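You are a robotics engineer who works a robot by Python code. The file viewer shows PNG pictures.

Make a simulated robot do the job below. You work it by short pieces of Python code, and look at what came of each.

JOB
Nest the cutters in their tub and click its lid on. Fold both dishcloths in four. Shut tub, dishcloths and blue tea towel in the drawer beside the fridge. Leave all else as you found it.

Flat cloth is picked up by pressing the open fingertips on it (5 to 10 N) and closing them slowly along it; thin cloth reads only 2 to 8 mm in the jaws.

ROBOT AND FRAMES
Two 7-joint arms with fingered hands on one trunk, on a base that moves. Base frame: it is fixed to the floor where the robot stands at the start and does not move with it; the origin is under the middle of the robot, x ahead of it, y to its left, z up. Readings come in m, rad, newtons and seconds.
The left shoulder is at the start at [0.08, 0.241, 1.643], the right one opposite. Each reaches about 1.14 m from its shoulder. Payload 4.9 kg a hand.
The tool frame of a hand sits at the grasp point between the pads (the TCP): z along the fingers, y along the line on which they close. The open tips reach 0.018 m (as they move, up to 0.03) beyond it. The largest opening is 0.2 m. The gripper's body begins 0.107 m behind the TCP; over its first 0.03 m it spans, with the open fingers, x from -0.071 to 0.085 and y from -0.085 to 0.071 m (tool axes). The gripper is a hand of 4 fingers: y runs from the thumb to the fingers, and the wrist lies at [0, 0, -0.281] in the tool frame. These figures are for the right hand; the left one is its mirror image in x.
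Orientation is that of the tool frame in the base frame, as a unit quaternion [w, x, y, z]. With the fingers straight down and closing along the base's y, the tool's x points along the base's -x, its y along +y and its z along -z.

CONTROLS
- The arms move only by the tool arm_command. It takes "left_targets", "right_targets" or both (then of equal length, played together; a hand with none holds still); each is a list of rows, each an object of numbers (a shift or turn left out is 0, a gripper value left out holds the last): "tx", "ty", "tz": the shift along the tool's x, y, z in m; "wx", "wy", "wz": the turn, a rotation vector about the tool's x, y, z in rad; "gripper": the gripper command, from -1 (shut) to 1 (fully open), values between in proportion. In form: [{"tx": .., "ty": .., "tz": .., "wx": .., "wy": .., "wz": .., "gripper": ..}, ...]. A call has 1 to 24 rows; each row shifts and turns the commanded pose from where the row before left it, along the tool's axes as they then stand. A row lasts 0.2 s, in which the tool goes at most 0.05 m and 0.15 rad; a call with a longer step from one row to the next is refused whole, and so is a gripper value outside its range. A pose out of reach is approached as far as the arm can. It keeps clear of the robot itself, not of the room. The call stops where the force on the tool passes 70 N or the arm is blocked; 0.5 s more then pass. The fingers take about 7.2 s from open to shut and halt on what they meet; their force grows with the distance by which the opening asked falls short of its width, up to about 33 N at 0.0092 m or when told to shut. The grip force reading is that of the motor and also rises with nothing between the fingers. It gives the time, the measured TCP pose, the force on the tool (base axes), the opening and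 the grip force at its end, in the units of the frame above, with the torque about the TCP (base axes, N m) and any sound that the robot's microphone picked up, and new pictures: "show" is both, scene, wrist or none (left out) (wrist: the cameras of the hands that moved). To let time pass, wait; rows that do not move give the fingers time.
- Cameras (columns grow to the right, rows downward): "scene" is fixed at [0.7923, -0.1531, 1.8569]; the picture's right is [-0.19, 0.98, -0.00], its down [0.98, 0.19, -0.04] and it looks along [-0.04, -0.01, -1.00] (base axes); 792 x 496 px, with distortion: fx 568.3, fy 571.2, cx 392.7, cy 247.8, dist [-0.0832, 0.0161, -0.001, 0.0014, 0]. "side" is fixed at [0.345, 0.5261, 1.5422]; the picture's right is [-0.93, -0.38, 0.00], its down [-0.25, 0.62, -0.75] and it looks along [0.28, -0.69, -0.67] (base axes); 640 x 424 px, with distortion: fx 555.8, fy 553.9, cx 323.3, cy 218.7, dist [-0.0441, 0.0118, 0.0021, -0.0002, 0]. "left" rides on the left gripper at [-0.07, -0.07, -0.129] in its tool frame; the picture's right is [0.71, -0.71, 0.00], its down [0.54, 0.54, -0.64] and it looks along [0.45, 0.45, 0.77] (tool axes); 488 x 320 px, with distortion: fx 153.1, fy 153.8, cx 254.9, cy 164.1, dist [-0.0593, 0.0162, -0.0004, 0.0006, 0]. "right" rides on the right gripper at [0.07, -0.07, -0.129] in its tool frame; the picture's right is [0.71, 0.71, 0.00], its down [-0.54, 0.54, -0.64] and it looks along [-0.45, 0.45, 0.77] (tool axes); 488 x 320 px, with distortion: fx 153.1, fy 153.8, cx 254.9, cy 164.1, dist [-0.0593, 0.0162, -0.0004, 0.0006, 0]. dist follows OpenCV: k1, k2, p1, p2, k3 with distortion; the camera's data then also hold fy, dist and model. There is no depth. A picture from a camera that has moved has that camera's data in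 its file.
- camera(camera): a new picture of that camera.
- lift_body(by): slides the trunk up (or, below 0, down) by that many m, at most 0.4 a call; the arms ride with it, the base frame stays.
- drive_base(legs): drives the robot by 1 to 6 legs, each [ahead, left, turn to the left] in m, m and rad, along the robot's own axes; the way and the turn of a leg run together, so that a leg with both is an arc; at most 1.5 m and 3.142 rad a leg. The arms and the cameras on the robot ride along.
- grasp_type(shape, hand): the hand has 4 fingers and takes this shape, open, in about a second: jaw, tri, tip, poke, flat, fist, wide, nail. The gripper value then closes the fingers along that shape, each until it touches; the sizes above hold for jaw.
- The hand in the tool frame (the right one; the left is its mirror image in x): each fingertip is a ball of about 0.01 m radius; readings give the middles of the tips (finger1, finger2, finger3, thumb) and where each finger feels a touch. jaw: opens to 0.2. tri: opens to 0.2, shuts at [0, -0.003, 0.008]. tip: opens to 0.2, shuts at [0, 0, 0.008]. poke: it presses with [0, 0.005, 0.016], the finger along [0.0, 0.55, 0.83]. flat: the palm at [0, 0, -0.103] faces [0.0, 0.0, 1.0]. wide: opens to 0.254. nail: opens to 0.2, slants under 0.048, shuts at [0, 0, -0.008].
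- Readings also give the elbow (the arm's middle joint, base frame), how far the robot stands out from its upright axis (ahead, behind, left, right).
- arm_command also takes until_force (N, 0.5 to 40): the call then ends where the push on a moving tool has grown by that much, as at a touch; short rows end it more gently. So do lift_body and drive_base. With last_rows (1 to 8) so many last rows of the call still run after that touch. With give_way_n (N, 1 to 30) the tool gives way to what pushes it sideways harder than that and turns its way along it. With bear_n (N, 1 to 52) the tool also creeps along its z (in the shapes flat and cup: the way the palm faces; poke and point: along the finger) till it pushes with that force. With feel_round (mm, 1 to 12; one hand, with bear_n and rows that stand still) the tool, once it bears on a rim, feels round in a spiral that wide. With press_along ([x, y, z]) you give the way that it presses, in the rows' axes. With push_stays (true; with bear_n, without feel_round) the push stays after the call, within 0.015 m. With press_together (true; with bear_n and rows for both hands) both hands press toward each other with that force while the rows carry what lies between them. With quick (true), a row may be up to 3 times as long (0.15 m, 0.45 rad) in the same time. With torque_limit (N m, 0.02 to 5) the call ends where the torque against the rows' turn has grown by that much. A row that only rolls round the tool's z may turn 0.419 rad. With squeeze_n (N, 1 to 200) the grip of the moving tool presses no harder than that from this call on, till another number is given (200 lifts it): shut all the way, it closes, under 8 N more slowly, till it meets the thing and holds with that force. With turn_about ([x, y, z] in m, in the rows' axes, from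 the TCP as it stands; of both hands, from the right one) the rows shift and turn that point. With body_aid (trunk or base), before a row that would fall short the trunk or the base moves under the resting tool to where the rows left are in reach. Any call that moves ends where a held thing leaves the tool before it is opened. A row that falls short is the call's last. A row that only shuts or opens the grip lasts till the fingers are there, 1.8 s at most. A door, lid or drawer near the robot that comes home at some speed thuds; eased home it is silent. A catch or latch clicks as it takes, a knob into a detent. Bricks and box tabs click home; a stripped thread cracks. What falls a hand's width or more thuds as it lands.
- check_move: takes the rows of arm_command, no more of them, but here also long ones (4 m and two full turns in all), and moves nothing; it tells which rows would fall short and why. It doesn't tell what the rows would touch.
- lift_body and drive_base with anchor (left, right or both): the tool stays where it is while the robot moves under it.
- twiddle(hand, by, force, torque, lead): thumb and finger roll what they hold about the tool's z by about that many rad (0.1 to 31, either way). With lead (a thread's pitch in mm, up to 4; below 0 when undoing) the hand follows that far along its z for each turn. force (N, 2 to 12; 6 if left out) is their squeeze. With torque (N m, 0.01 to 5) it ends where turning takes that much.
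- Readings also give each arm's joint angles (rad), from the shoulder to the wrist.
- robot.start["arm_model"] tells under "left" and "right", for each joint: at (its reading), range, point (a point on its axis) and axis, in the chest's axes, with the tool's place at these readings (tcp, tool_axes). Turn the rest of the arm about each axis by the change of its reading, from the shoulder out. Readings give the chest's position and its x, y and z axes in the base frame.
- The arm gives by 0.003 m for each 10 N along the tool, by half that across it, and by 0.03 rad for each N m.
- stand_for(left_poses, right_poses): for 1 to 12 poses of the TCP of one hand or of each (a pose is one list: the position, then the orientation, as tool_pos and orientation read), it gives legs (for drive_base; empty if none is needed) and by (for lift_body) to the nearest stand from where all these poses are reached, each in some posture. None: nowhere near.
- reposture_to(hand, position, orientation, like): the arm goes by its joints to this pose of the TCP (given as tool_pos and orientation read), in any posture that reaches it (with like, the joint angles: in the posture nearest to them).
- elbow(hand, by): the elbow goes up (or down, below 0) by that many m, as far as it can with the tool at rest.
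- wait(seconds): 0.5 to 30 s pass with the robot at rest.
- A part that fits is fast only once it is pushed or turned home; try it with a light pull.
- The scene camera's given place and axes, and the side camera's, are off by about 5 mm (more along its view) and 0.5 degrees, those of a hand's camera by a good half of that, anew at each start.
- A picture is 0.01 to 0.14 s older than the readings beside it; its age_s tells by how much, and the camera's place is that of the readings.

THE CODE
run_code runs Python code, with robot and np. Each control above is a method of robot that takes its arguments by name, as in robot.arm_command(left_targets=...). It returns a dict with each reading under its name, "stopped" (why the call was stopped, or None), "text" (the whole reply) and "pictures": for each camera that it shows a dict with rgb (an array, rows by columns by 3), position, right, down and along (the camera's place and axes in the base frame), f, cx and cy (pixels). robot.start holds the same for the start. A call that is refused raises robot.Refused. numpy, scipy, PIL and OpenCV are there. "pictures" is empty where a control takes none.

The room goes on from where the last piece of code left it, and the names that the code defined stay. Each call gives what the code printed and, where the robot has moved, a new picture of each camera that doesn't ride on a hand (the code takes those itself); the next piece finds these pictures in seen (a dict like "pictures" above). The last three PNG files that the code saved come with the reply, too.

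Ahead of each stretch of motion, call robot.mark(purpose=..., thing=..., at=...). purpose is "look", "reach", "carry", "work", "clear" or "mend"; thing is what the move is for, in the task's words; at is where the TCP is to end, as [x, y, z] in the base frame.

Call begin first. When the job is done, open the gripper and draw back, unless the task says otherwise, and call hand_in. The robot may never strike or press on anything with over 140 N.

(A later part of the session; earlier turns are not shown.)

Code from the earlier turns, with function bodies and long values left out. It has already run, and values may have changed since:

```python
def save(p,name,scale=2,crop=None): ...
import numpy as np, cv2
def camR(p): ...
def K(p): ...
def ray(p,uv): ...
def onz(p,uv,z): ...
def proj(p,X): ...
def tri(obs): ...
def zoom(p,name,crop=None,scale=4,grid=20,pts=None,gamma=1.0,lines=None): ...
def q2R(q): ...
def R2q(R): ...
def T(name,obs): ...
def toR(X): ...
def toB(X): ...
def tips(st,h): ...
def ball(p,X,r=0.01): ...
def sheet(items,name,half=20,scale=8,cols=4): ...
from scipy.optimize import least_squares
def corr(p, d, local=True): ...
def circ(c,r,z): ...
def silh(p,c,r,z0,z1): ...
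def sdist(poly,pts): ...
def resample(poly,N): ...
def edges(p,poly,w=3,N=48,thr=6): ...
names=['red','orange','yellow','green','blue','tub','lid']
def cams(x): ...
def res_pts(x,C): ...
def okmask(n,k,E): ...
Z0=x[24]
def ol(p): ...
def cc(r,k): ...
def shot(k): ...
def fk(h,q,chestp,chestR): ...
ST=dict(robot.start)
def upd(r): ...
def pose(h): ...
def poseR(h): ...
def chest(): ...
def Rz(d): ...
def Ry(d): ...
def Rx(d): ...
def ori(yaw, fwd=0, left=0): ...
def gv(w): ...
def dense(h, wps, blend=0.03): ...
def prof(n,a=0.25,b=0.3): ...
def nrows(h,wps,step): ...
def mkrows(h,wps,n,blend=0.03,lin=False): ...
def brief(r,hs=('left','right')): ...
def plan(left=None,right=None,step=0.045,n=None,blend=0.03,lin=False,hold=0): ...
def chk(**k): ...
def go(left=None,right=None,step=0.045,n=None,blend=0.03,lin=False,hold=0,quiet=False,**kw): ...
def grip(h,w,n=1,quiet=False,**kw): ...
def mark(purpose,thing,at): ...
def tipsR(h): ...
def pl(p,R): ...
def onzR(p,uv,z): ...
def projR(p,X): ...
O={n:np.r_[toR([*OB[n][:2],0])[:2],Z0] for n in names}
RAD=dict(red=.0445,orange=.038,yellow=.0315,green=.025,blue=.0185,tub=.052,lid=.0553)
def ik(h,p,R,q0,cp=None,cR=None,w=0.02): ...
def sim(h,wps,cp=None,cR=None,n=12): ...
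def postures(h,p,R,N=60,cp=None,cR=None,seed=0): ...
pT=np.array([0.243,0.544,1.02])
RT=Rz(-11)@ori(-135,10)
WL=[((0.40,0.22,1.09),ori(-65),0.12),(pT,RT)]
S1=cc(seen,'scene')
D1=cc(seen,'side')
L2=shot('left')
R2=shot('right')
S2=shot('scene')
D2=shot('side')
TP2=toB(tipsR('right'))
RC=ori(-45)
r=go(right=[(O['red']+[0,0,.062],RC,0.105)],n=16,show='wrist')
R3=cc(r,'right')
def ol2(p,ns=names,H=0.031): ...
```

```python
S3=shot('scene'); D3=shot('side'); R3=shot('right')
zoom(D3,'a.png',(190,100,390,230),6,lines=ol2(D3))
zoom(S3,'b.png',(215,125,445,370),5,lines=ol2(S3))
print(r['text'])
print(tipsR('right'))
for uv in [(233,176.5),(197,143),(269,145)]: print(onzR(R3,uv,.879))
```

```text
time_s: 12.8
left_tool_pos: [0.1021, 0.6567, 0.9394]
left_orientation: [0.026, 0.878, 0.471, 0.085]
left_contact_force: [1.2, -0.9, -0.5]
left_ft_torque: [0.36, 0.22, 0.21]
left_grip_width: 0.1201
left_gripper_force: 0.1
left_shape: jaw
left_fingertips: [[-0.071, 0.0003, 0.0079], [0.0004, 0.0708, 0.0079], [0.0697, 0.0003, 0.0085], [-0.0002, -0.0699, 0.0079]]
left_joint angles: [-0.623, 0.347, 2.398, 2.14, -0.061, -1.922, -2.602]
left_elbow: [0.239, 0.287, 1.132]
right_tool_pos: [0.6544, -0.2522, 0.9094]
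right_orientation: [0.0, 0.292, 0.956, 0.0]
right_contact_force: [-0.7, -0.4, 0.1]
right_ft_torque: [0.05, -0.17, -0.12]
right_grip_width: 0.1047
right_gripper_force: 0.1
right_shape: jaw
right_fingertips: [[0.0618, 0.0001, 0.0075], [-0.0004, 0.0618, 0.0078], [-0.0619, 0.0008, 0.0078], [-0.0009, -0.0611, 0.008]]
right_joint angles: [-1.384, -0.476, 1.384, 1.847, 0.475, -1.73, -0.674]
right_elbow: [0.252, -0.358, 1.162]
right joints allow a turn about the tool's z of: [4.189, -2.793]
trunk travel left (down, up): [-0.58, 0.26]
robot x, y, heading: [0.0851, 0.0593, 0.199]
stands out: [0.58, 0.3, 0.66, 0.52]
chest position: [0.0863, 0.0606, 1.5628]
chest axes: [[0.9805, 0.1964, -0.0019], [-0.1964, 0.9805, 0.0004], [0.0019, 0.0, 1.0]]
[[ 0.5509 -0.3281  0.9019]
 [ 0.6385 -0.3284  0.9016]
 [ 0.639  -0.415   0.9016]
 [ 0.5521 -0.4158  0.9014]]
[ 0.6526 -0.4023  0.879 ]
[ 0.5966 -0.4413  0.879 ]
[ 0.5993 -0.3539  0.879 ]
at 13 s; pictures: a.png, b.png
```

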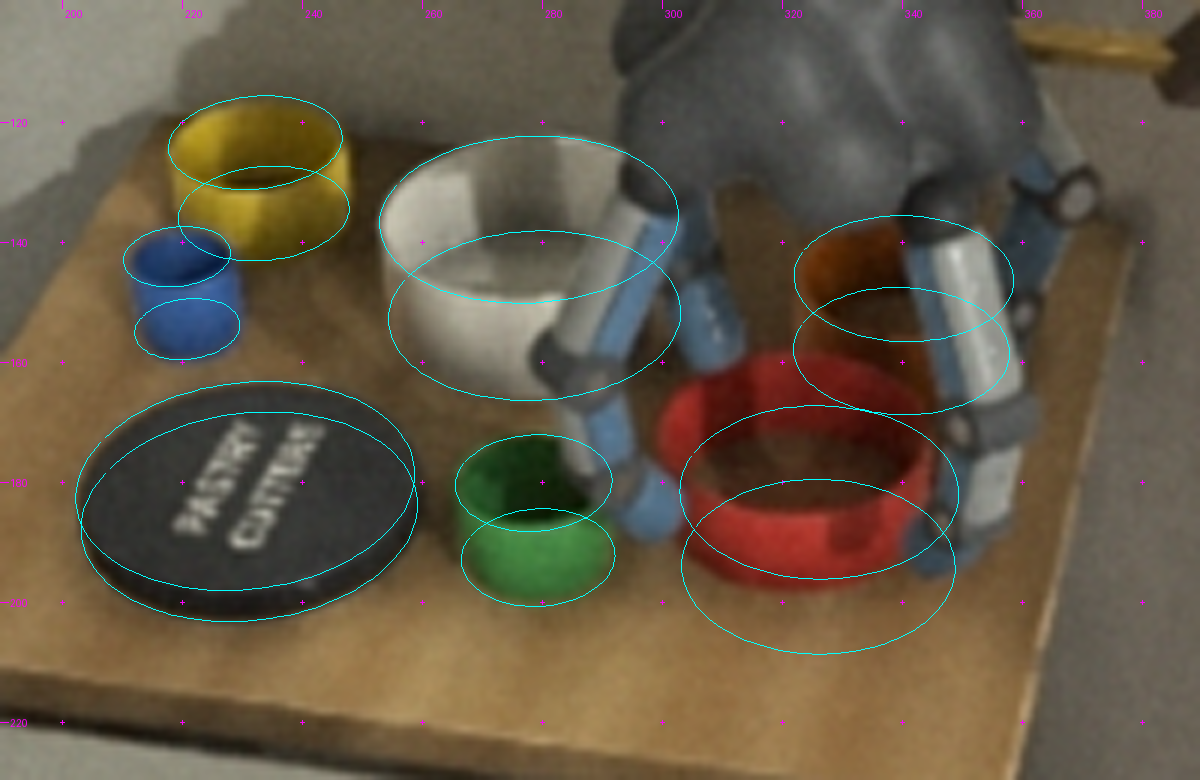

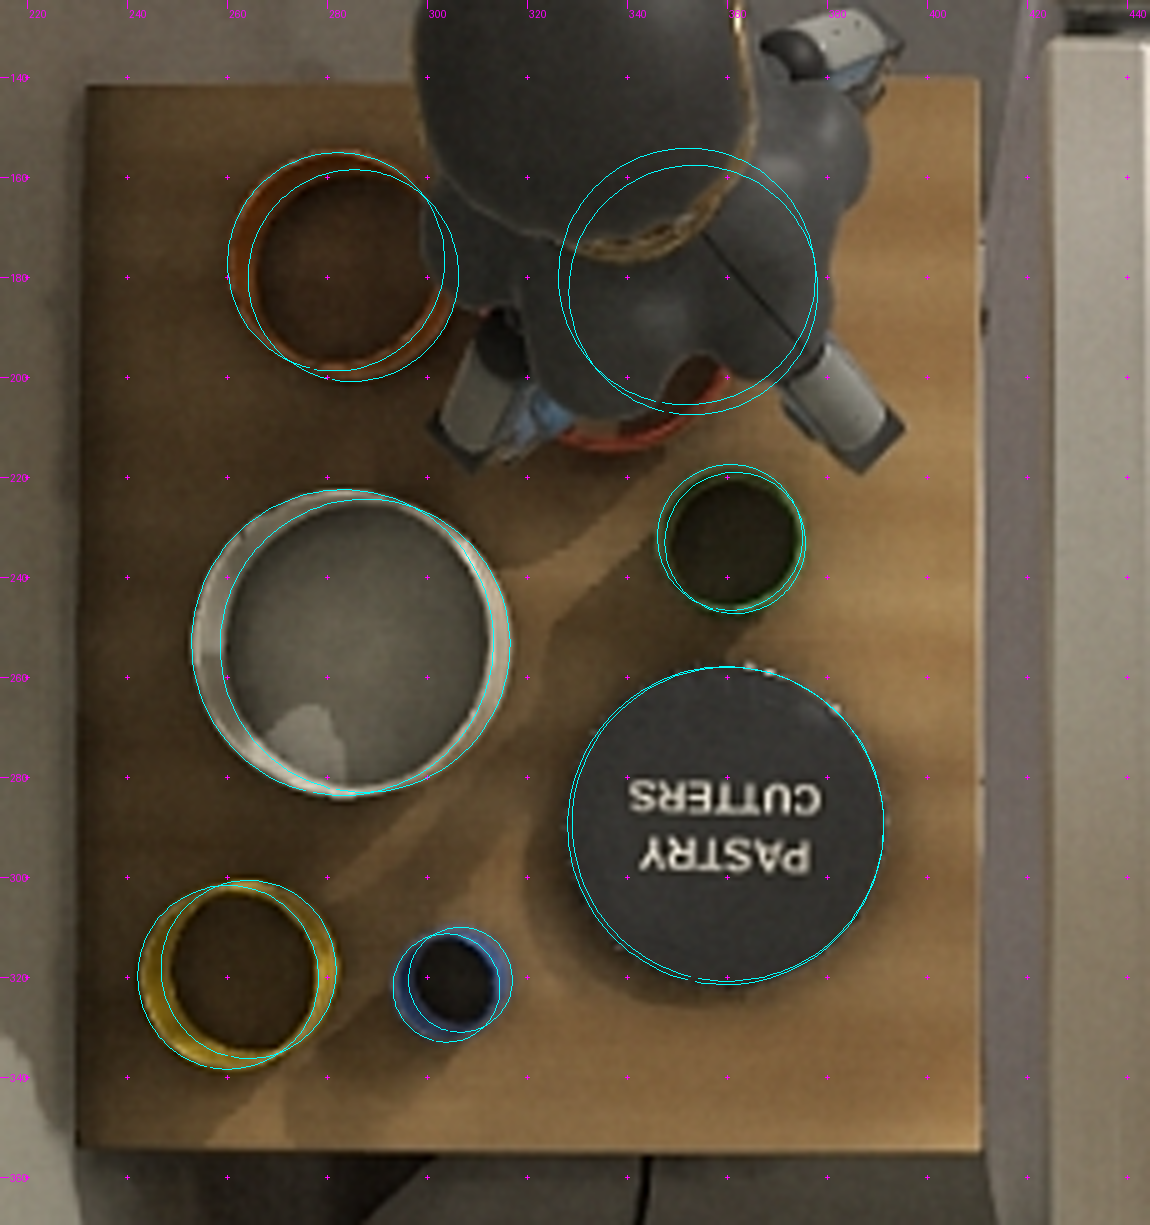

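```python
raw=lambda k: robot.camera(camera=k)['pictures'][k]
R3r=raw('right')
def fit1(n,views,H=None,r=None,c0=None,free='xy',ws=(4,2,1.5),z0=None,show=False):
    H=H or {'tub':.041,'lid':.013}.get(n,.031); r=r or RAD[n]; z0=z0 or Z0
    x=np.r_[toB(O[n] if c0 is None else [*c0[:2],0])[:2],r,H]; x0=x.copy()
    for w in ws:
        E=[]
        for p,m in views:
            e=edges(p,silh(p,x[:2],x[2],z0,z0+x[3]),w,N=72); E.append(e[m(e)] if m else e)
        def f(x): return np.concatenate([sdist(silh(p,x[:2],x[2],z0,z0+x[3]),e)/0.4 for (p,m),e in zip(views,E) if len(e)]+[[(x[2]-r)/(.003 if 'r' in free else 1e-5),(x[3]-H)/(.003 if 'h' in free else 1e-5)]])
        s=least_squares(f,x,x_scale=[.001]*4,loss='cauchy'); x=s.x
    print(n,toR([*x[:2],0])[:2],x[2:],[len(e) for e in E],round(s.cost,1)); return np.r_[toR([*x[:2],0])[:2],Z0]
a=fit1('red',[(R3,None)],c0=(0.607,-0.399),free='xyrh')
a=fit1('red',[(D3,lambda e:(e[:,0]<338)&(e[:,1]>163)|((e[:,0]>315)&(e[:,0]<335)))],c0=(0.607,-0.399))
a=fit1('red',[(S3,lambda e:(e[:,1]>208)&(e[:,0]>329)&(e[:,0]<350))],c0=(0.607,-0.399))
for n in ['orange','yellow','green','blue','tub','lid']: fit1(n,[(S1,None),(D1,None)],free='xyrh',ws=(1.2,1.2))
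for n in ['green','lid','blue']: fit1(n,[(R3,None)],ws=(2,1.5))
print(tri([(S1,(410.5,140.3)),(D1,(357.3,233.5)),(R2,(294,99.5)),(R3,(349.5,67.5))]))
print(tri([(S1,(411,354.5)),(D1,(160.3,207.3)),(R3,(292.5,234))]))
```

```text
red [ 0.6092 -0.3992] [0.0442 0.031 ] [60] 14.0
red [ 0.6071 -0.4007] [0.0445 0.031 ] [40] 9.7
red [ 0.6066 -0.4098] [0.0445 0.031 ] [9] 3.6
orange [ 0.5881 -0.4951] [0.0376 0.0315] [58, 60] 20.8
yellow [ 0.8352 -0.5316] [0.0319 0.028 ] [72, 54] 19.7
green [ 0.6851 -0.3583] [0.0249 0.0296] [35, 45] 17.6
blue [ 0.8384 -0.4561] [0.0184 0.0292] [52, 43] 16.5
tub [ 0.7203 -0.4899] [0.0521 0.0408] [69, 60] 20.0
lid [ 0.7832 -0.3608] [0.0556 0.0121] [54, 66] 24.2
green [ 0.6871 -0.3576] [0.025 0.031] [54] 14.7
lid [ 0.7832 -0.3597] [0.0553 0.013 ] [59] 12.2
blue [ 0.8371 -0.4552] [0.0185 0.031 ] [63] 13.9
(array([ 0.5608, -0.1674,  0.85  ]), [array([-0.3, -0.4]), array([-1.,  0.]), array([0.5, 0.3]), array([-0.2, -0.8])])
(array([ 0.9322, -0.0952,  0.8462]), [array([ 0.2, -0.9]), array([-0.8, -0.1]), array([-0.4, -0. ])])
at 13 s; pictures: none, as the robot has not moved
```

```python
O['red']=np.array([0.608,-0.400,Z0]); O['green']=np.array([0.6855,-0.358,Z0])
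mark('reach','red cutter',O['red']+[0,0,.033])
r=go(right=[(O['red']+[0,0,.060],ori(-40),0.101),(O['red']+[0,0,.033],None)],n=7,blend=0.012,show='wrist')
zoom(cc(r,'right'),'a.png',(130,40,380,250),4,gamma=0.8,lines=ol2(cc(r,'right'),H=.03))
r=grip('right',0,squeeze_n=5,show='wrist')
print(r['text'])
zoom(cc(r,'right'),'b.png',(130,40,380,250),4,gamma=0.8,lines=ol2(cc(r,'right'),H=.03))
```

```text
t=14.6 stopped: None {}
  right pos [ 0.6081 -0.3994  0.8811] F [-0.6  0.2  0.8] w 0.1013 gf 0.0 elb [ 0.192 -0.414  1.17 ] {}
t=15.9 stopped: None {}
  right pos [ 0.6082 -0.3998  0.881 ] F [-0.4 -0.   1. ] w 0.0864 gf 4.4 elb [ 0.192 -0.415  1.171] {'right_touch': [[0.0438, -0.0008, 0.0067], [0.0008, 0.0447, 0.0085], [-0.0443, 0.0008, 0.0081], [-0.0012, -0.0435, 0.0073]]}
time_s: 15.9
left_tool_pos: [0.1022, 0.6566, 0.9394]
left_orientation: [0.026, 0.878, 0.471, 0.085]
left_contact_force: [1.1, -1.0, -0.3]
left_mean force: [1.18, -0.95, -0.37]
left_ft_torque: [0.35, 0.21, 0.21]
left_grip_width: 0.1201
left_gripper_force: 0.2
left_shape: jaw
left_fingertips: [[-0.071, 0.0003, 0.0079], [0.0004, 0.0708, 0.0079], [0.0697, 0.0003, 0.0085], [-0.0002, -0.0699, 0.0079]]
left_joint angles: [-0.623, 0.347, 2.398, 2.14, -0.061, -1.922, -2.602]
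left_elbow: [0.239, 0.287, 1.132]
right_tool_pos: [0.673, -0.2771, 0.881]
right_orientation: [-0.002, 0.254, 0.967, 0.0]
right_contact_force: [-0.4, -0.1, 1.0]
right_mean force: [-0.52, -0.02, 1.09]
right_ft_torque: [0.03, -0.24, 0.1]
right_grip_width: 0.0864
right_gripper_force: 4.4
right_shape: jaw
right_fingertips: [[0.0512, -0.0001, 0.0065], [-0.0003, 0.0515, 0.0076], [-0.0521, 0.0006, 0.0079], [-0.0005, -0.051, 0.0064]]
right_touch: [[0.0438, -0.0008, 0.0067], [0.0008, 0.0447, 0.0085], [-0.0443, 0.0008, 0.0081], [-0.0012, -0.0435, 0.0073]]
right_joint angles: [-1.454, -0.513, 1.435, 1.726, 0.511, -1.641, -0.782]
right_elbow: [0.267, -0.3711, 1.171]
right joints allow a turn about the tool's z of: [4.189, -2.618]
trunk travel left (down, up): [-0.58, 0.26]
robot x, y, heading: [0.0851, 0.0593, 0.199]
stands out: [0.6, 0.3, 0.66, 0.54]
chest position: [0.0864, 0.0605, 1.5628]
chest axes: [[0.9805, 0.1964, -0.002], [-0.1964, 0.9805, 0.0005], [0.002, -0.0001, 1.0]]
at 16 s; pictures: scene, side, a.png, b.png
```

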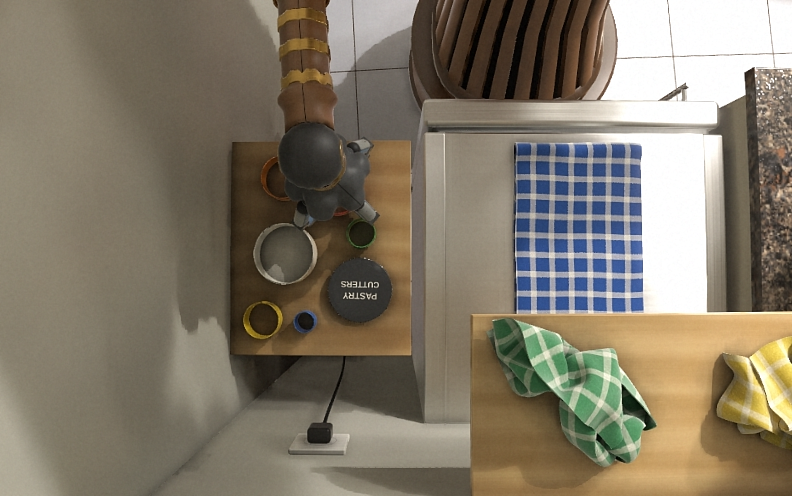

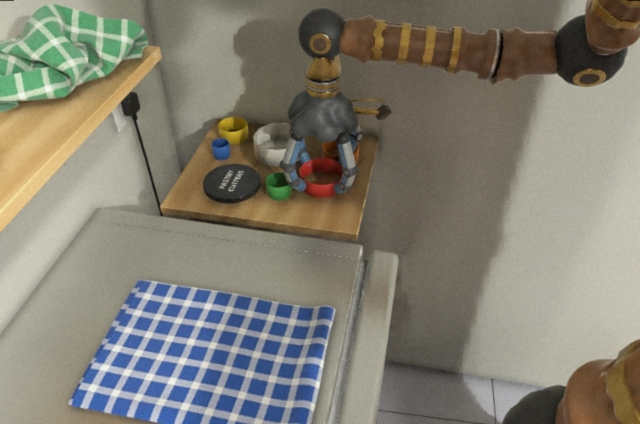

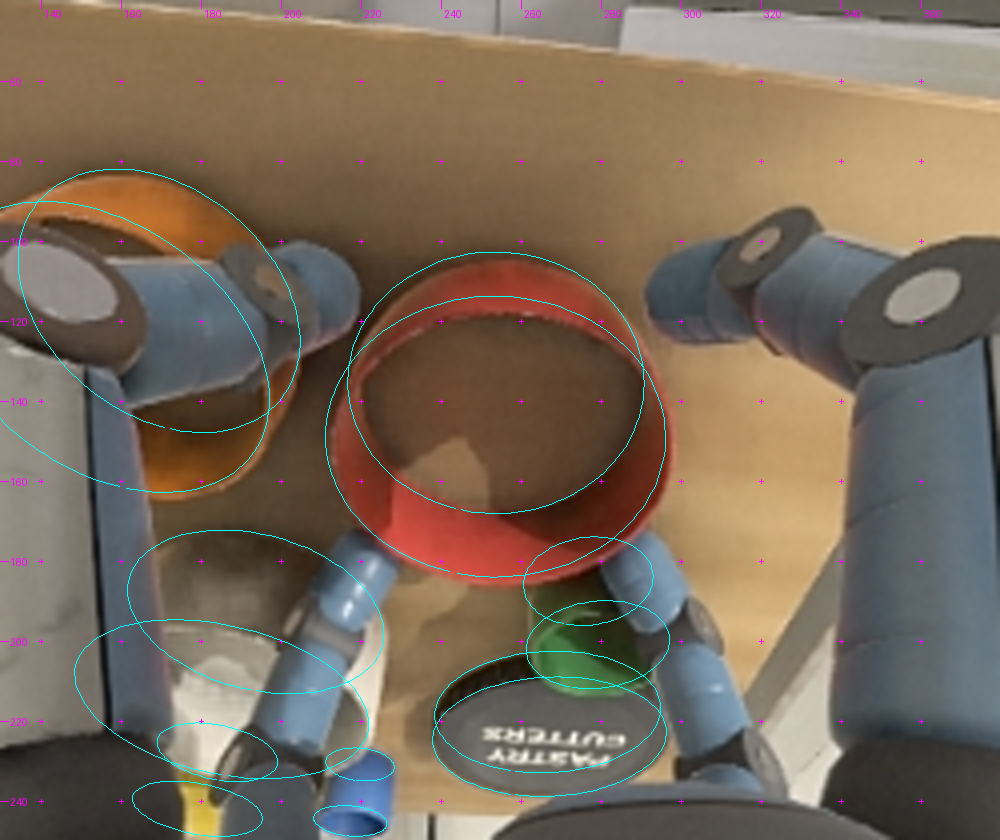

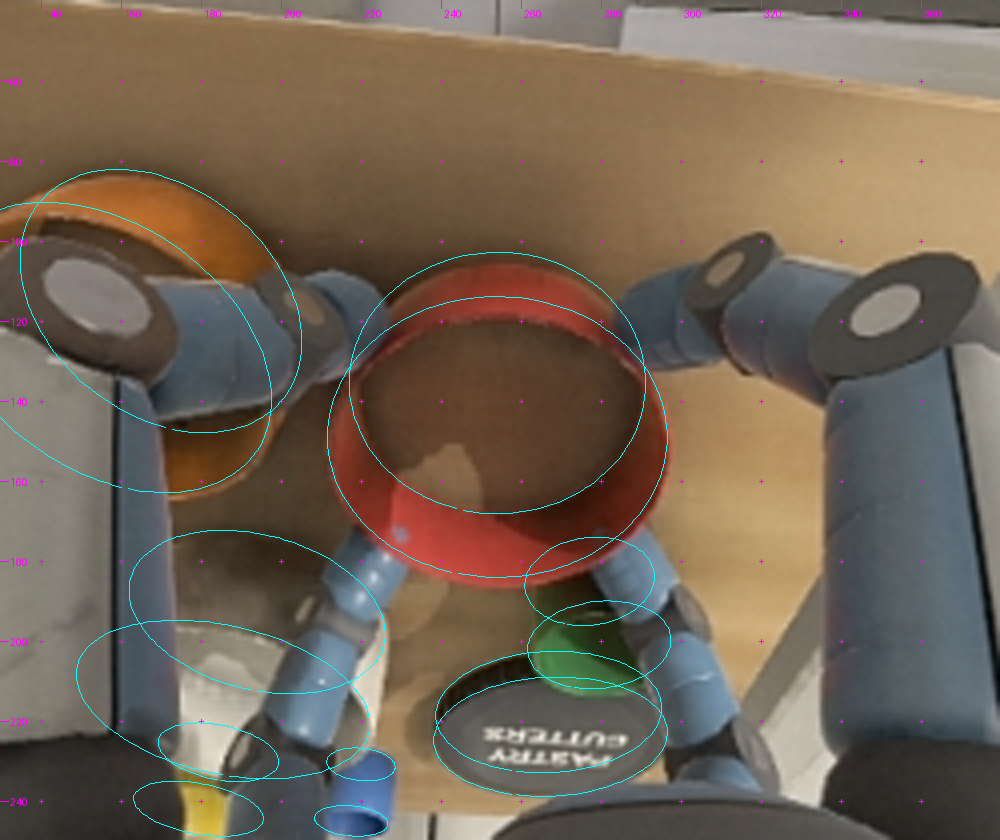

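```python
Rheld=[robot.camera(camera='right')['pictures']['right']]
p,_=poseR('right'); T0=O['tub']
mark('carry','red cutter',T0+[0,0,.062])
r=go(right=[(p+[0,0,.066],None),(T0+[0,0,.099],ori(-45)),(T0+[0,0,.062],None)],step=0.03,blend=0.02,show='wrist')
Rheld.append(r['pictures']['right'])
zoom(cc(r,'right'),'a.png',(160,70,350,220),6,gamma=0.8,lines=ol2(cc(r,'right'),['tub'],H=.03))
```

```text
t=18.6 stopped: None {}
  right pos [ 0.7201 -0.4901  0.9105] F [-0.4 -0.4  1.3] w 0.0863 gf 5.7 elb [ 0.306 -0.489  1.248] {'right_touch': [[0.0443, -0.0018, 0.0088], [0.0005, 0.043, 0.0074], [-0.0439, -0.0005, 0.0079], [-0.0008, -0.0442, 0.0079]]}
at 19 s; pictures: scene, side, a.png
```

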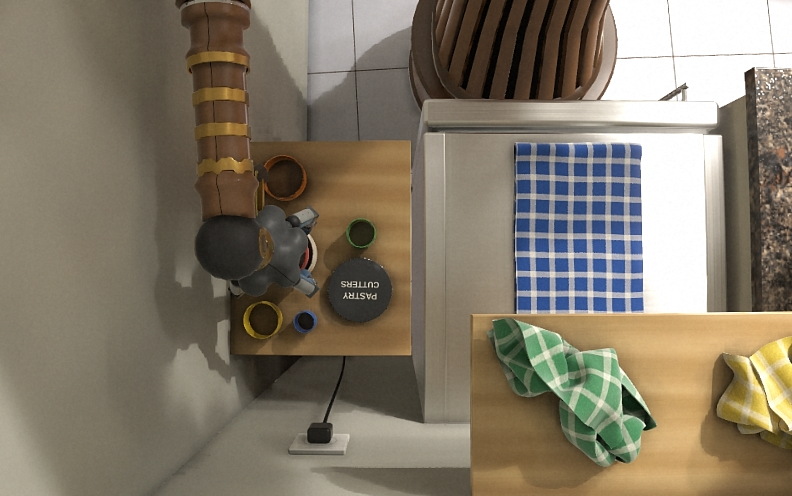

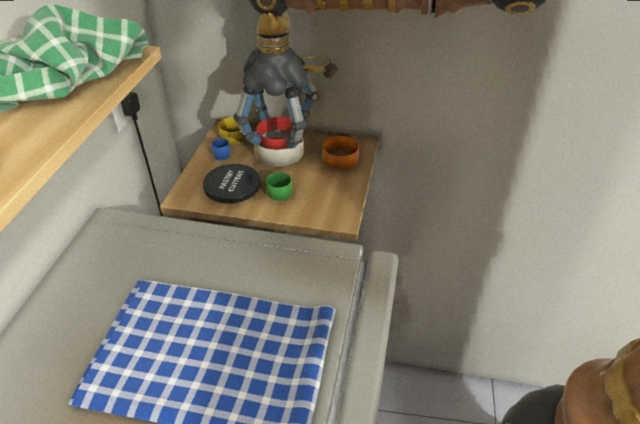

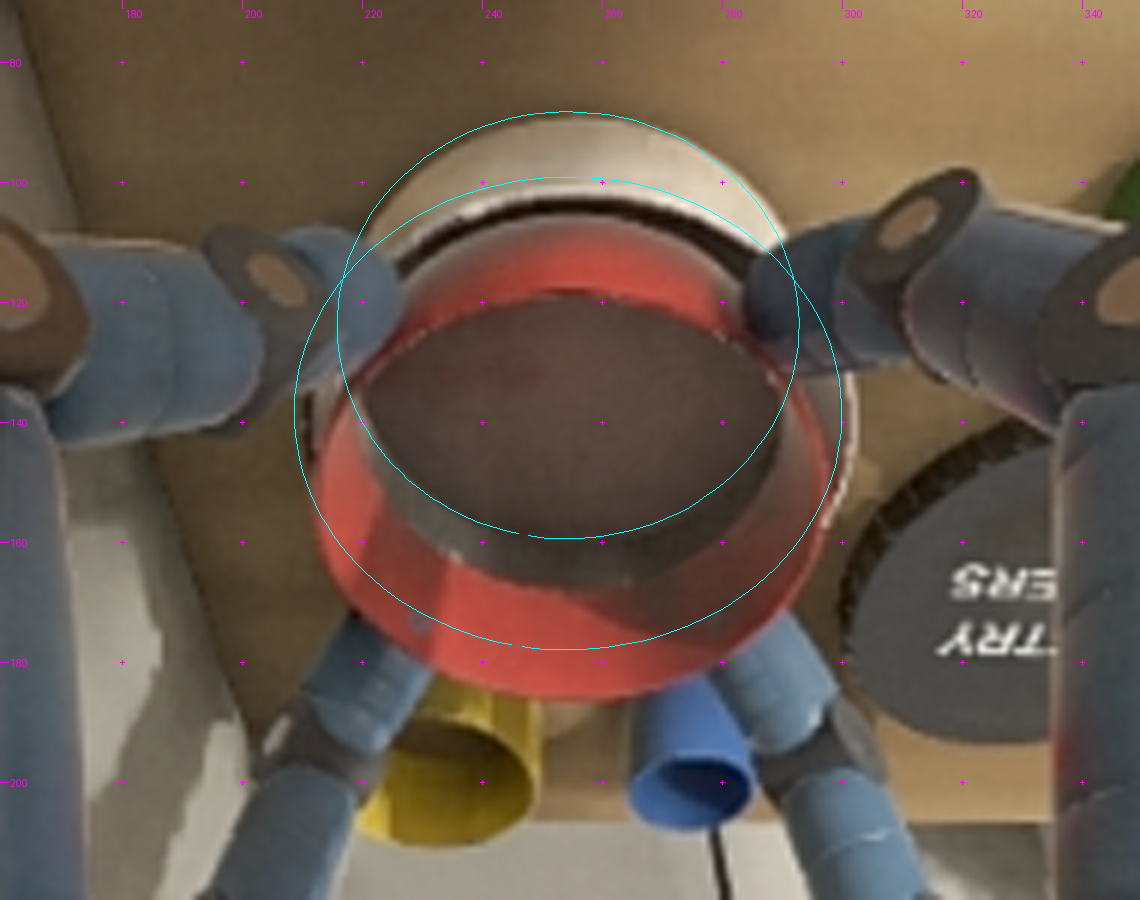

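```python
mark('clear','red cutter',T0+[0,0,.062])
r=grip('right',0.094,show='wrist')
print(r['right_joint angles'],r['stands out'],r.get('text').split('\n')[-3:])
zoom(cc(r,'right'),'a.png',(160,70,350,220),6,gamma=0.8,lines=ol2(cc(r,'right'),['tub'],H=.03))
S=shot('scene'); print(fit1('orange',[(S,None),(shot('side'),None)],ws=(2,1.5)))
```

```text
t=20.5 stopped: None {}
  right pos [ 0.7211 -0.4891  0.9107] F [-0.7  0.  -0.2] w 0.0952 gf 0.0 elb [ 0.307 -0.492  1.251] {}
[-1.857, -0.791, 1.67, 1.372, 0.789, -1.497, -0.712] [0.7, 0.3, 0.66, 0.63] ['stands out: [0.7, 0.3, 0.66, 0.63]', 'chest position: [0.0873, 0.0601, 1.5626]', 'chest axes: [[0.9805, 0.1964, -0.0025], [-0.1964, 0.9805, 0.0009], [0.0026, -0.0004, 1.0]]']
orange [ 0.588  -0.4955] [0.038 0.031] [52, 65] 32.1
[ 0.588  -0.4955  0.8477]
at 21 s; pictures: scene, side, a.png
```

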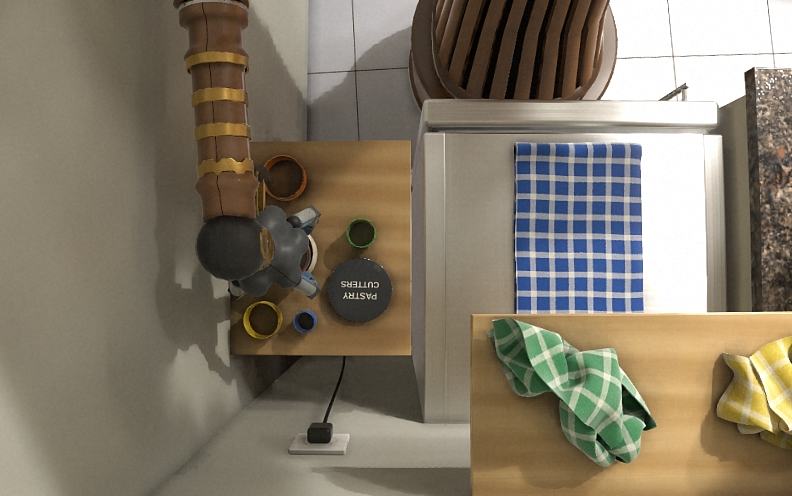

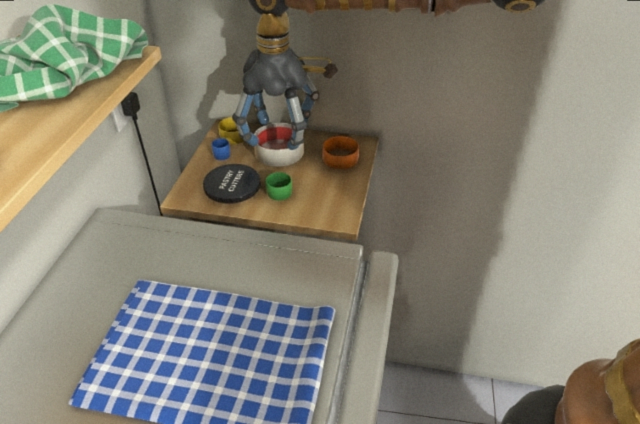

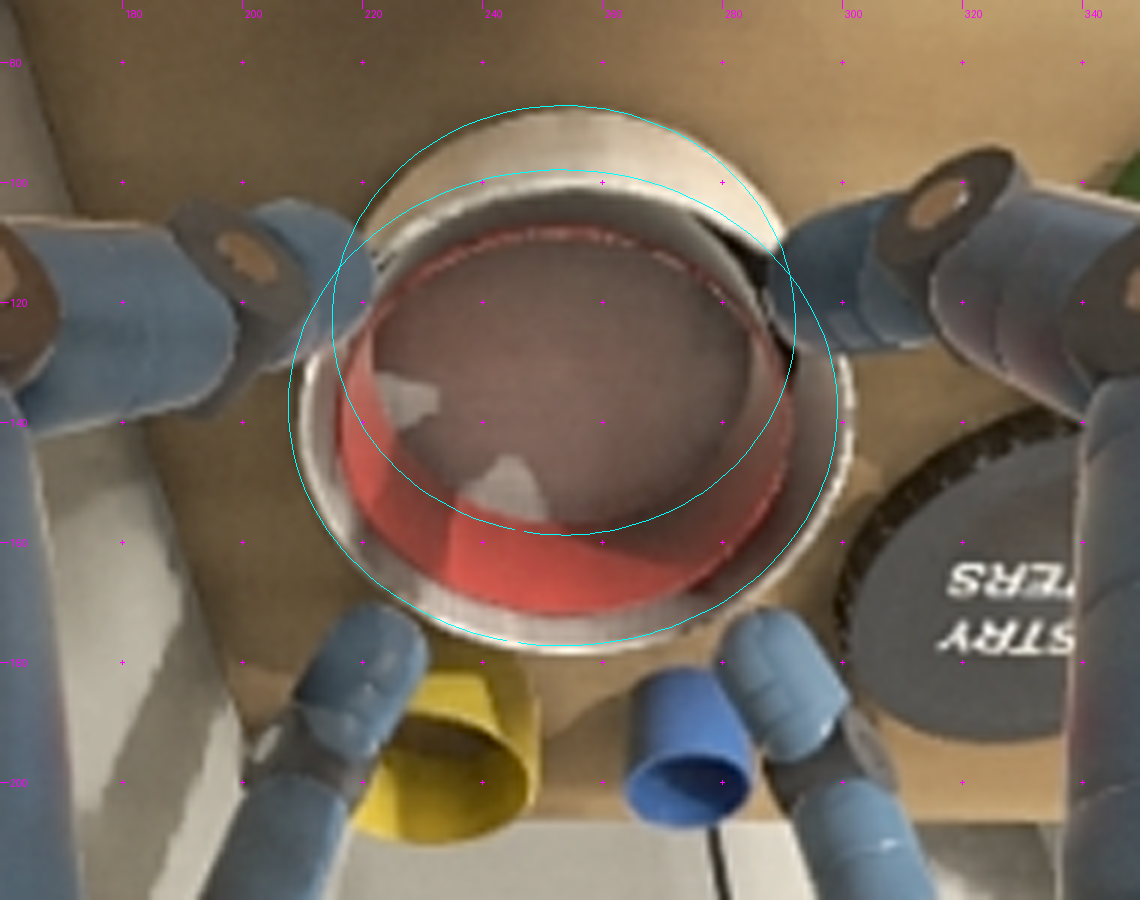

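```python
qa,_,_=ik('right',T0+[0,0,.10],RC,np.array(ST['right_joint angles']))
pO=O['orange']+[0,0,.10]
for m,q,el in postures('right',pO,RC,60):
    if q[1]>0 and q[5]<0:
        Pp=[fk('right',qa+t*(q-qa),*chest()) for t in np.linspace(0,1,11)]
        X=np.array([toR(a) for a,b,c in Pp]); E=np.array([toR(c[3]) for a,b,c in Pp]); W=np.array([toR(c[5]) for a,b,c in Pp])
        print(round(m,2),q.round(2),el.round(2),'tcp min',X.min(0).round(3),'max',X.max(0).round(3),'elb v',E[:,1].min().round(2),'wr v',W[:,1].min().round(2))
chk(right=[(T0+[0,0,.1],None),(O['yellow']+[0,0,.08],ori(-45,0,-10)),(O['yellow']+[0,0,.035],None)])
```

```text
0.59 [-0.32  1.13  1.98  1.76 -1.05 -1.3  -2.38] [ 0.56 -0.1   1.36] tcp min [ 0.577 -0.497  0.793] max [ 0.72  -0.443  0.948] elb v -0.5 wr v -0.5
0.43 [-0.43  0.83  1.74  1.76 -0.81 -1.58 -2.17] [ 0.48 -0.09  1.26] tcp min [ 0.564 -0.497  0.803] max [ 0.72  -0.433  0.948] elb v -0.5 wr v -0.5
0.38 [ 1.49  1.31 -2.12  1.76  1.17 -1.11 -0.34] [ 0.25 -0.62  1.43] tcp min [ 0.453 -0.495  0.743] max [0.858 0.246 1.189] elb v -0.62 wr v -0.49
0.37 [ 1.5   1.29 -2.11  1.76  1.16 -1.13 -0.35] [ 0.24 -0.62  1.42] tcp min [ 0.453 -0.495  0.743] max [0.858 0.239 1.185] elb v -0.62 wr v -0.49
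0.37 [ 1.5   1.29 -2.11  1.76  1.16 -1.13 -0.35] [ 0.24 -0.62  1.42] tcp min [ 0.453 -0.495  0.743] max [0.858 0.239 1.185] elb v -0.62 wr v -0.49
0.3 [ 1.57  1.18 -2.01  1.76  1.08 -1.25 -0.41] [ 0.22 -0.6   1.38] tcp min [ 0.445 -0.495  0.742] max [0.854 0.188 1.149] elb v -0.6 wr v -0.49
0.29 [-0.46  0.62  1.58  1.76 -0.63 -1.72 -2.01] [ 0.43 -0.11  1.2 ] tcp min [ 0.549 -0.499  0.808] max [ 0.72  -0.431  0.948] elb v -0.5 wr v -0.5
0.27 [ 1.6   1.12 -1.96  1.76  1.03 -1.32 -0.45] [ 0.2  -0.59  1.35] tcp min [ 0.441 -0.495  0.741] max [0.848 0.163 1.128] elb v -0.59 wr v -0.49
0.18 [-0.43  0.44  1.39  1.76 -0.45 -1.82 -1.83] [ 0.37 -0.15  1.16] tcp min [ 0.529 -0.501  0.81 ] max [ 0.72  -0.427  0.948] elb v -0.5 wr v -0.5
0.17 [-0.41  0.4   1.33  1.76 -0.4  -1.84 -1.8 ] [ 0.36 -0.16  1.16] tcp min [ 0.523 -0.502  0.81 ] max [ 0.72  -0.425  0.948] elb v -0.5 wr v -0.5
0.12 [ 1.23  1.61 -2.45  1.76  1.4  -0.7  -0.19] [ 0.35 -0.61  1.55] tcp min [ 0.463 -0.495  0.752] max [0.802 0.408 1.273] elb v -0.61 wr v -0.49
0.11 [ 1.48  0.26 -1.01  1.76  0.23 -1.89 -1.19] [ 0.22 -0.33  1.14] tcp min [ 0.335 -0.504  0.728] max [ 0.72  -0.145  0.948] elb v -0.5 wr v -0.51
0.11 [ 1.43  0.24 -0.94  1.76  0.2  -1.9  -1.22] [ 0.23 -0.32  1.13] tcp min [ 0.333 -0.507  0.728] max [ 0.72  -0.157  0.948] elb v -0.5 wr v -0.52
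0.1 [ 0.    0.2   0.73  1.76 -0.14 -1.91 -1.54] [ 0.29 -0.22  1.13] tcp min [ 0.456 -0.509  0.786] max [ 0.72  -0.385  0.948] elb v -0.5 wr v -0.51
0.1 [ 0.05  0.19  0.67  1.76 -0.12 -1.91 -1.53] [ 0.29 -0.23  1.13] tcp min [ 0.45  -0.51   0.783] max [ 0.72  -0.38   0.948] elb v -0.5 wr v -0.51
0.1 [ 0.12  0.18  0.58  1.76 -0.1  -1.91 -1.51] [ 0.28 -0.23  1.13] tcp min [ 0.441 -0.511  0.778] max [ 0.72  -0.37   0.948] elb v -0.5 wr v -0.51
0.1 [ 1.11  0.18 -0.54  1.76  0.1  -1.91 -1.32] [ 0.24 -0.29  1.13] tcp min [ 0.341 -0.513  0.734] max [ 0.72  -0.221  0.948] elb v -0.5 wr v -0.52
0.09 [ 0.27  0.17  0.41  1.76 -0.07 -1.91 -1.48] [ 0.28 -0.24  1.13] tcp min [ 0.424 -0.512  0.77 ] max [ 0.72  -0.352  0.948] elb v -0.5 wr v -0.51
0.09 [ 0.77  0.16 -0.16  1.76  0.03 -1.92 -1.39] [ 0.26 -0.27  1.13] tcp min [ 0.368 -0.515  0.747] max [ 0.72  -0.279  0.948] elb v -0.5 wr v -0.52
0.09 [ 0.54  0.15  0.1   1.76 -0.02 -1.92 -1.43] [ 0.27 -0.25  1.13] tcp min [ 0.393 -0.514  0.756] max [ 0.72  -0.315  0.948] elb v -0.5 wr v -0.51
0.09 [ 0.55  0.15  0.09  1.76 -0.01 -1.92 -1.42] [ 0.27 -0.26  1.13] tcp min [ 0.392 -0.514  0.755] max [ 0.72  -0.314  0.948] elb v -0.5 wr v -0.51
0.09 [ 0.66  0.15 -0.03  1.76  0.01 -1.92 -1.41] [ 0.26 -0.26  1.13] tcp min [ 0.38  -0.514  0.751] max [ 0.72  -0.298  0.948] elb v -0.5 wr v -0.52
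0.0 [ 1.14  1.68 -2.57  1.76  1.47 -0.58 -0.16] [ 0.38 -0.59  1.58] tcp min [ 0.461 -0.495  0.755] max [0.762 0.458 1.293] elb v -0.59 wr v -0.49
0.0 [ 1.14  1.68 -2.57  1.76  1.47 -0.58 -0.16] [ 0.38 -0.59  1.58] tcp min [ 0.461 -0.495  0.755] max [0.762 0.458 1.293] elb v -0.59 wr v -0.49
0.0 [ 0.13  1.68  2.57  1.76 -1.47 -0.58 -2.66] [ 0.62 -0.27  1.58] tcp min [ 0.471 -0.555  0.758] max [ 0.72  -0.45   0.948] elb v -0.5 wr v -0.53
6 rows: right hand would fall short: row 2, 3, 4, 5, 6 (row 2: joint 1 at its end (1 is at the shoulder); short by 0.021 m and 0.035 rad; another posture of the arm reaches the last pose; with body_aid the robot looks for a place from which the rows are in reach)
right fingertips at the last pose, as now bent (base frame): [[0.874, -0.334, 0.868], [0.952, -0.319, 0.868], [0.967, -0.396, 0.882], [0.888, -0.412, 0.882]]
at 21 s; pictures: scene, side
```

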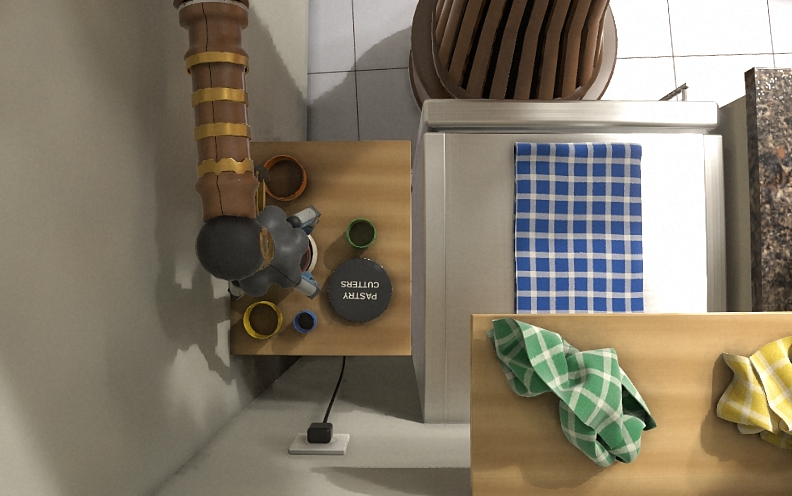

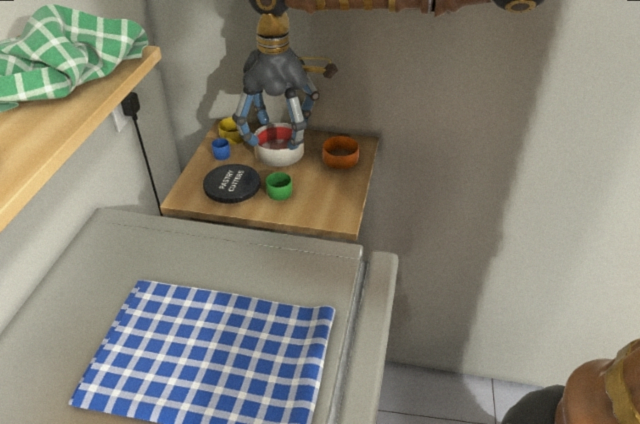

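```python
O['orange']=np.array([0.5882,-0.495,Z0])
mark('reach','orange cutter',O['orange']+[0,0,.033])
r=go(right=[(T0+[-.005,0,.09],None,0.092),(O['orange']+[0,0,.085],None)],step=0.035,blend=0.025)
r=upd(robot.drive_base(legs=[[0,0,0.45]],anchor='right')); brief(r); print(r['robot x, y, heading'],r['right_joint angles'])
R4=shot('right'); S4=shot('scene'); D4=shot('side')
zoom(R4,'a.png',(130,40,380,250),5,gamma=0.8,lines=ol2(R4,['orange','tub','green','lid'],H=.03))
zoom(D4,'b.png',(190,100,390,230),6,lines=ol2(D4,['orange','tub','green','lid','blue','yellow'],H=.03))
```

```text
t=22.1 stopped: None {}
  right pos [ 0.5872 -0.4945  0.933 ] F [-0.1 -1.9 -0.7] w 0.0918 gf 0.0 elb [ 0.169 -0.492  1.225] {}
t=26.3 stopped: None {}
  left pos [-0.0452  0.6231  0.9398] F [-0.1 -1.1 -0.4] w 0.1201 gf 0.1 elb [0.184 0.304 1.131] {}
  right pos [ 0.5924 -0.4909  0.9324] F [-0.9 -0.3  0.4] w 0.0918 gf 0.0 elb [ 0.179 -0.447  1.253] {}
[0.0837, 0.0592, 0.654] [-0.691, -0.833, 1.292, 1.833, 0.794, -1.545, -0.836]
at 26 s; pictures: scene, side, a.png, b.png
```

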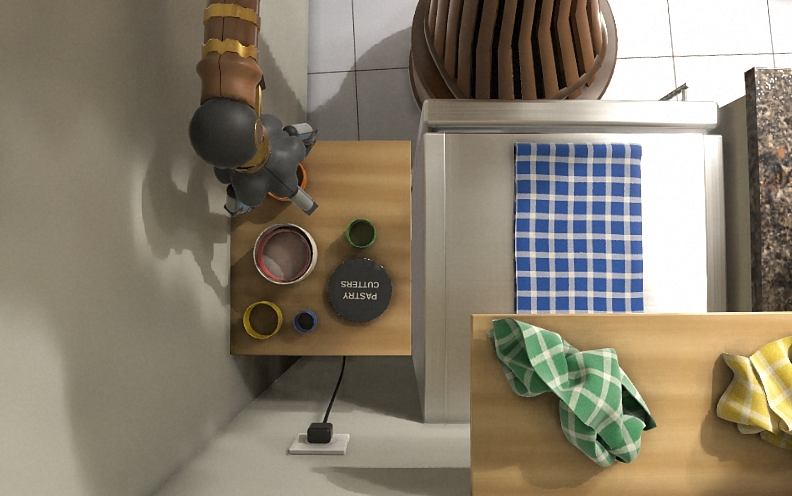

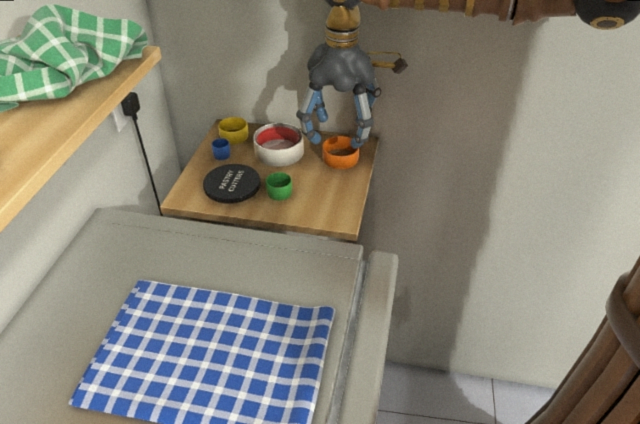

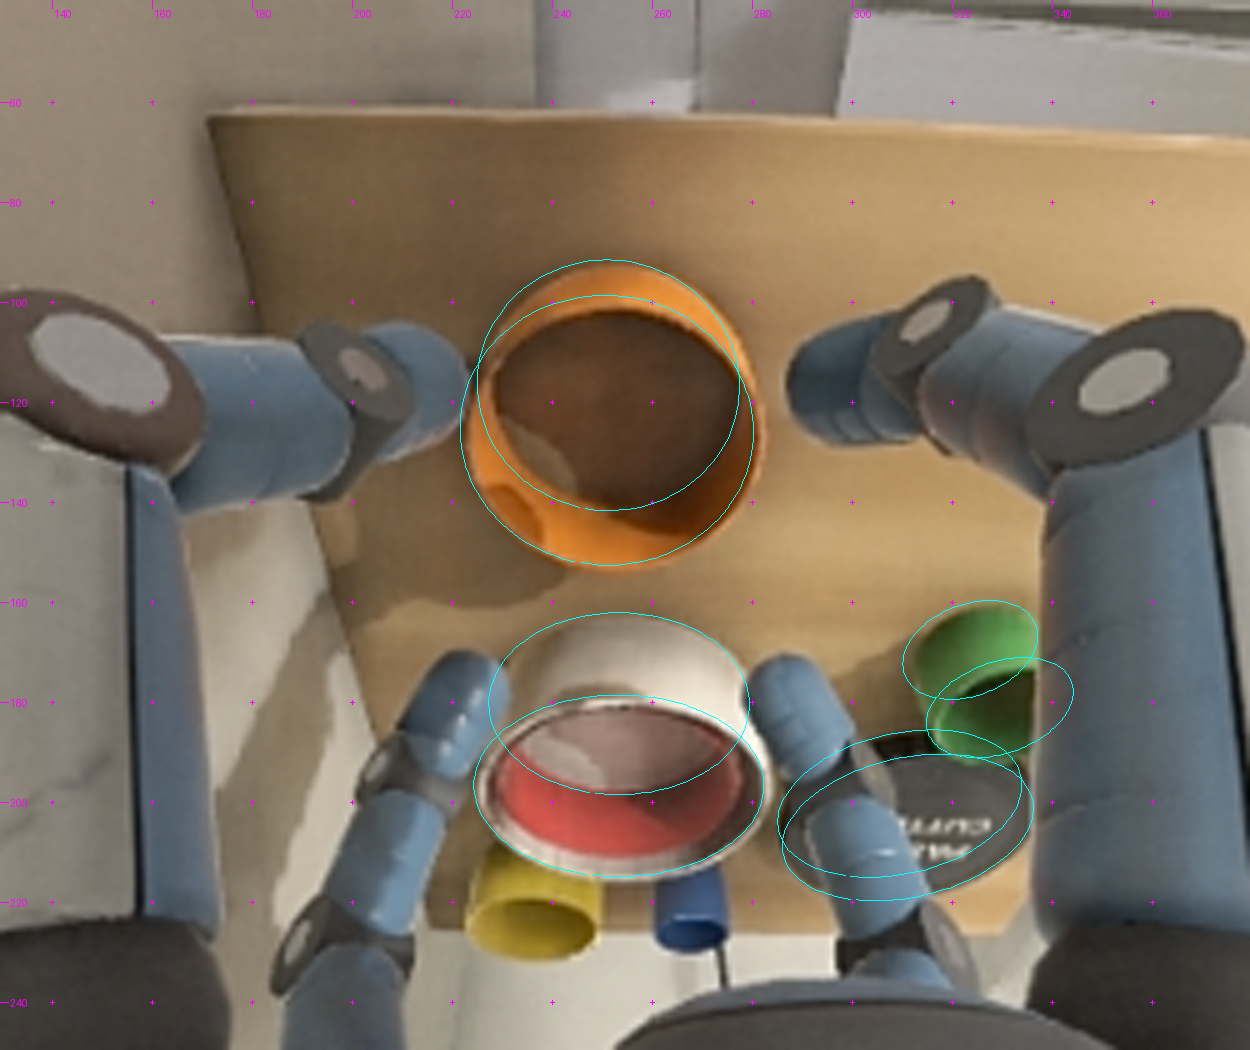

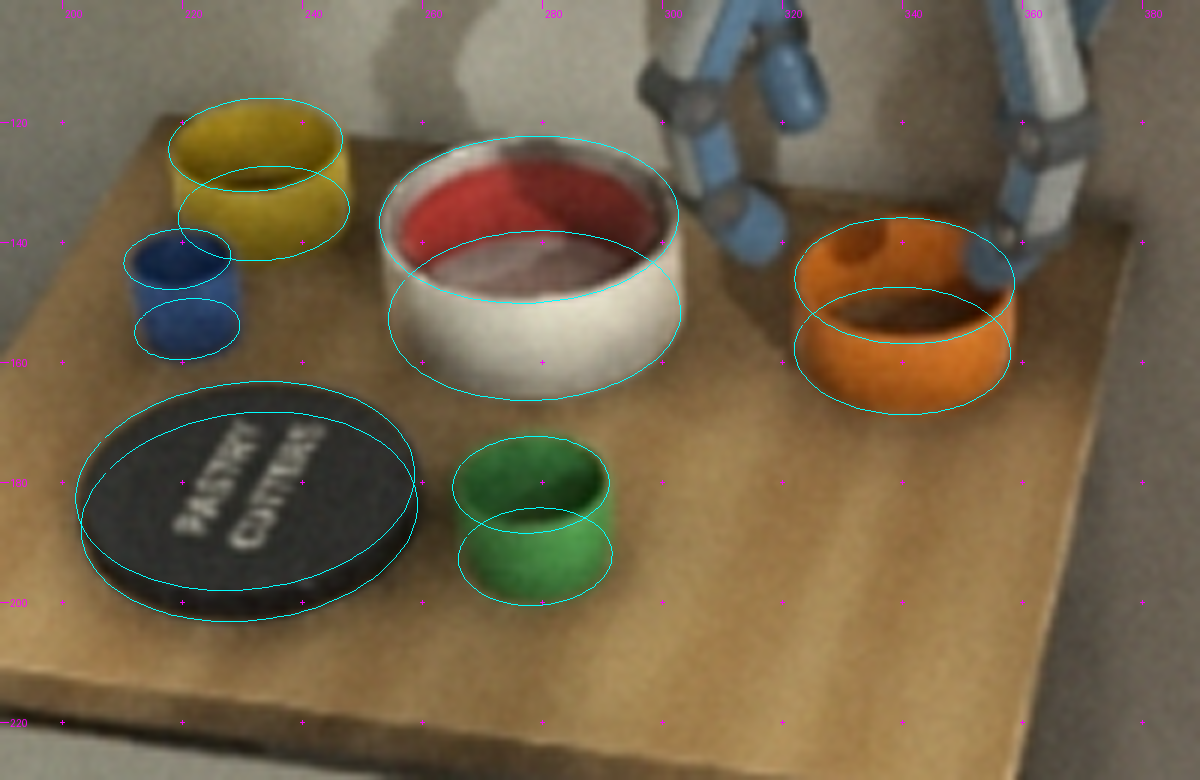

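```python
def ringview(name,c,r,z,pics,sc=14):
    items=[(p,projR(p,[*c[:2],z]),[proj(p,circ(toB([*c[:2],0]),r,z)),proj(p,circ(toB(O['tub']),.052,Z0+.041))]) for p in pics]
    sheet(items,name,half=42,scale=7,cols=len(pics))
ringview('a.png',T0,.0445,Z0+.033,[S4,R4,D4])
r=go(right=[(O['orange']+[0,0.0005,.033],RC)],step=0.02)
r=grip('right',0,squeeze_n=5,show='wrist'); print(r['right_fingertips'])
```

```text
t=28.1 stopped: None {}
  right pos [ 0.5877 -0.4955  0.8811] F [ 0.1 -1.  -0.4] w 0.0918 gf 0.1 elb [ 0.183 -0.436  1.24 ] {}
t=29.5 stopped: None {}
  right pos [ 0.5877 -0.4955  0.8809] F [ 0.2 -1.1 -0.3] w 0.0695 gf 4.7 elb [ 0.183 -0.436  1.24 ] {'right_touch': [[0.0379, -0.0007, 0.0078], [-0.0003, 0.0382, 0.0084], [-0.0366, 0.0006, 0.0085], [0.0002, -0.0362, 0.0086]]}
[[0.0446, -0.0001, 0.0076], [0.0, 0.0466, 0.0075], [-0.0439, 0.0006, 0.0092], [0.0001, -0.044, 0.0081]]
at 30 s; pictures: scene, side, a.png
```

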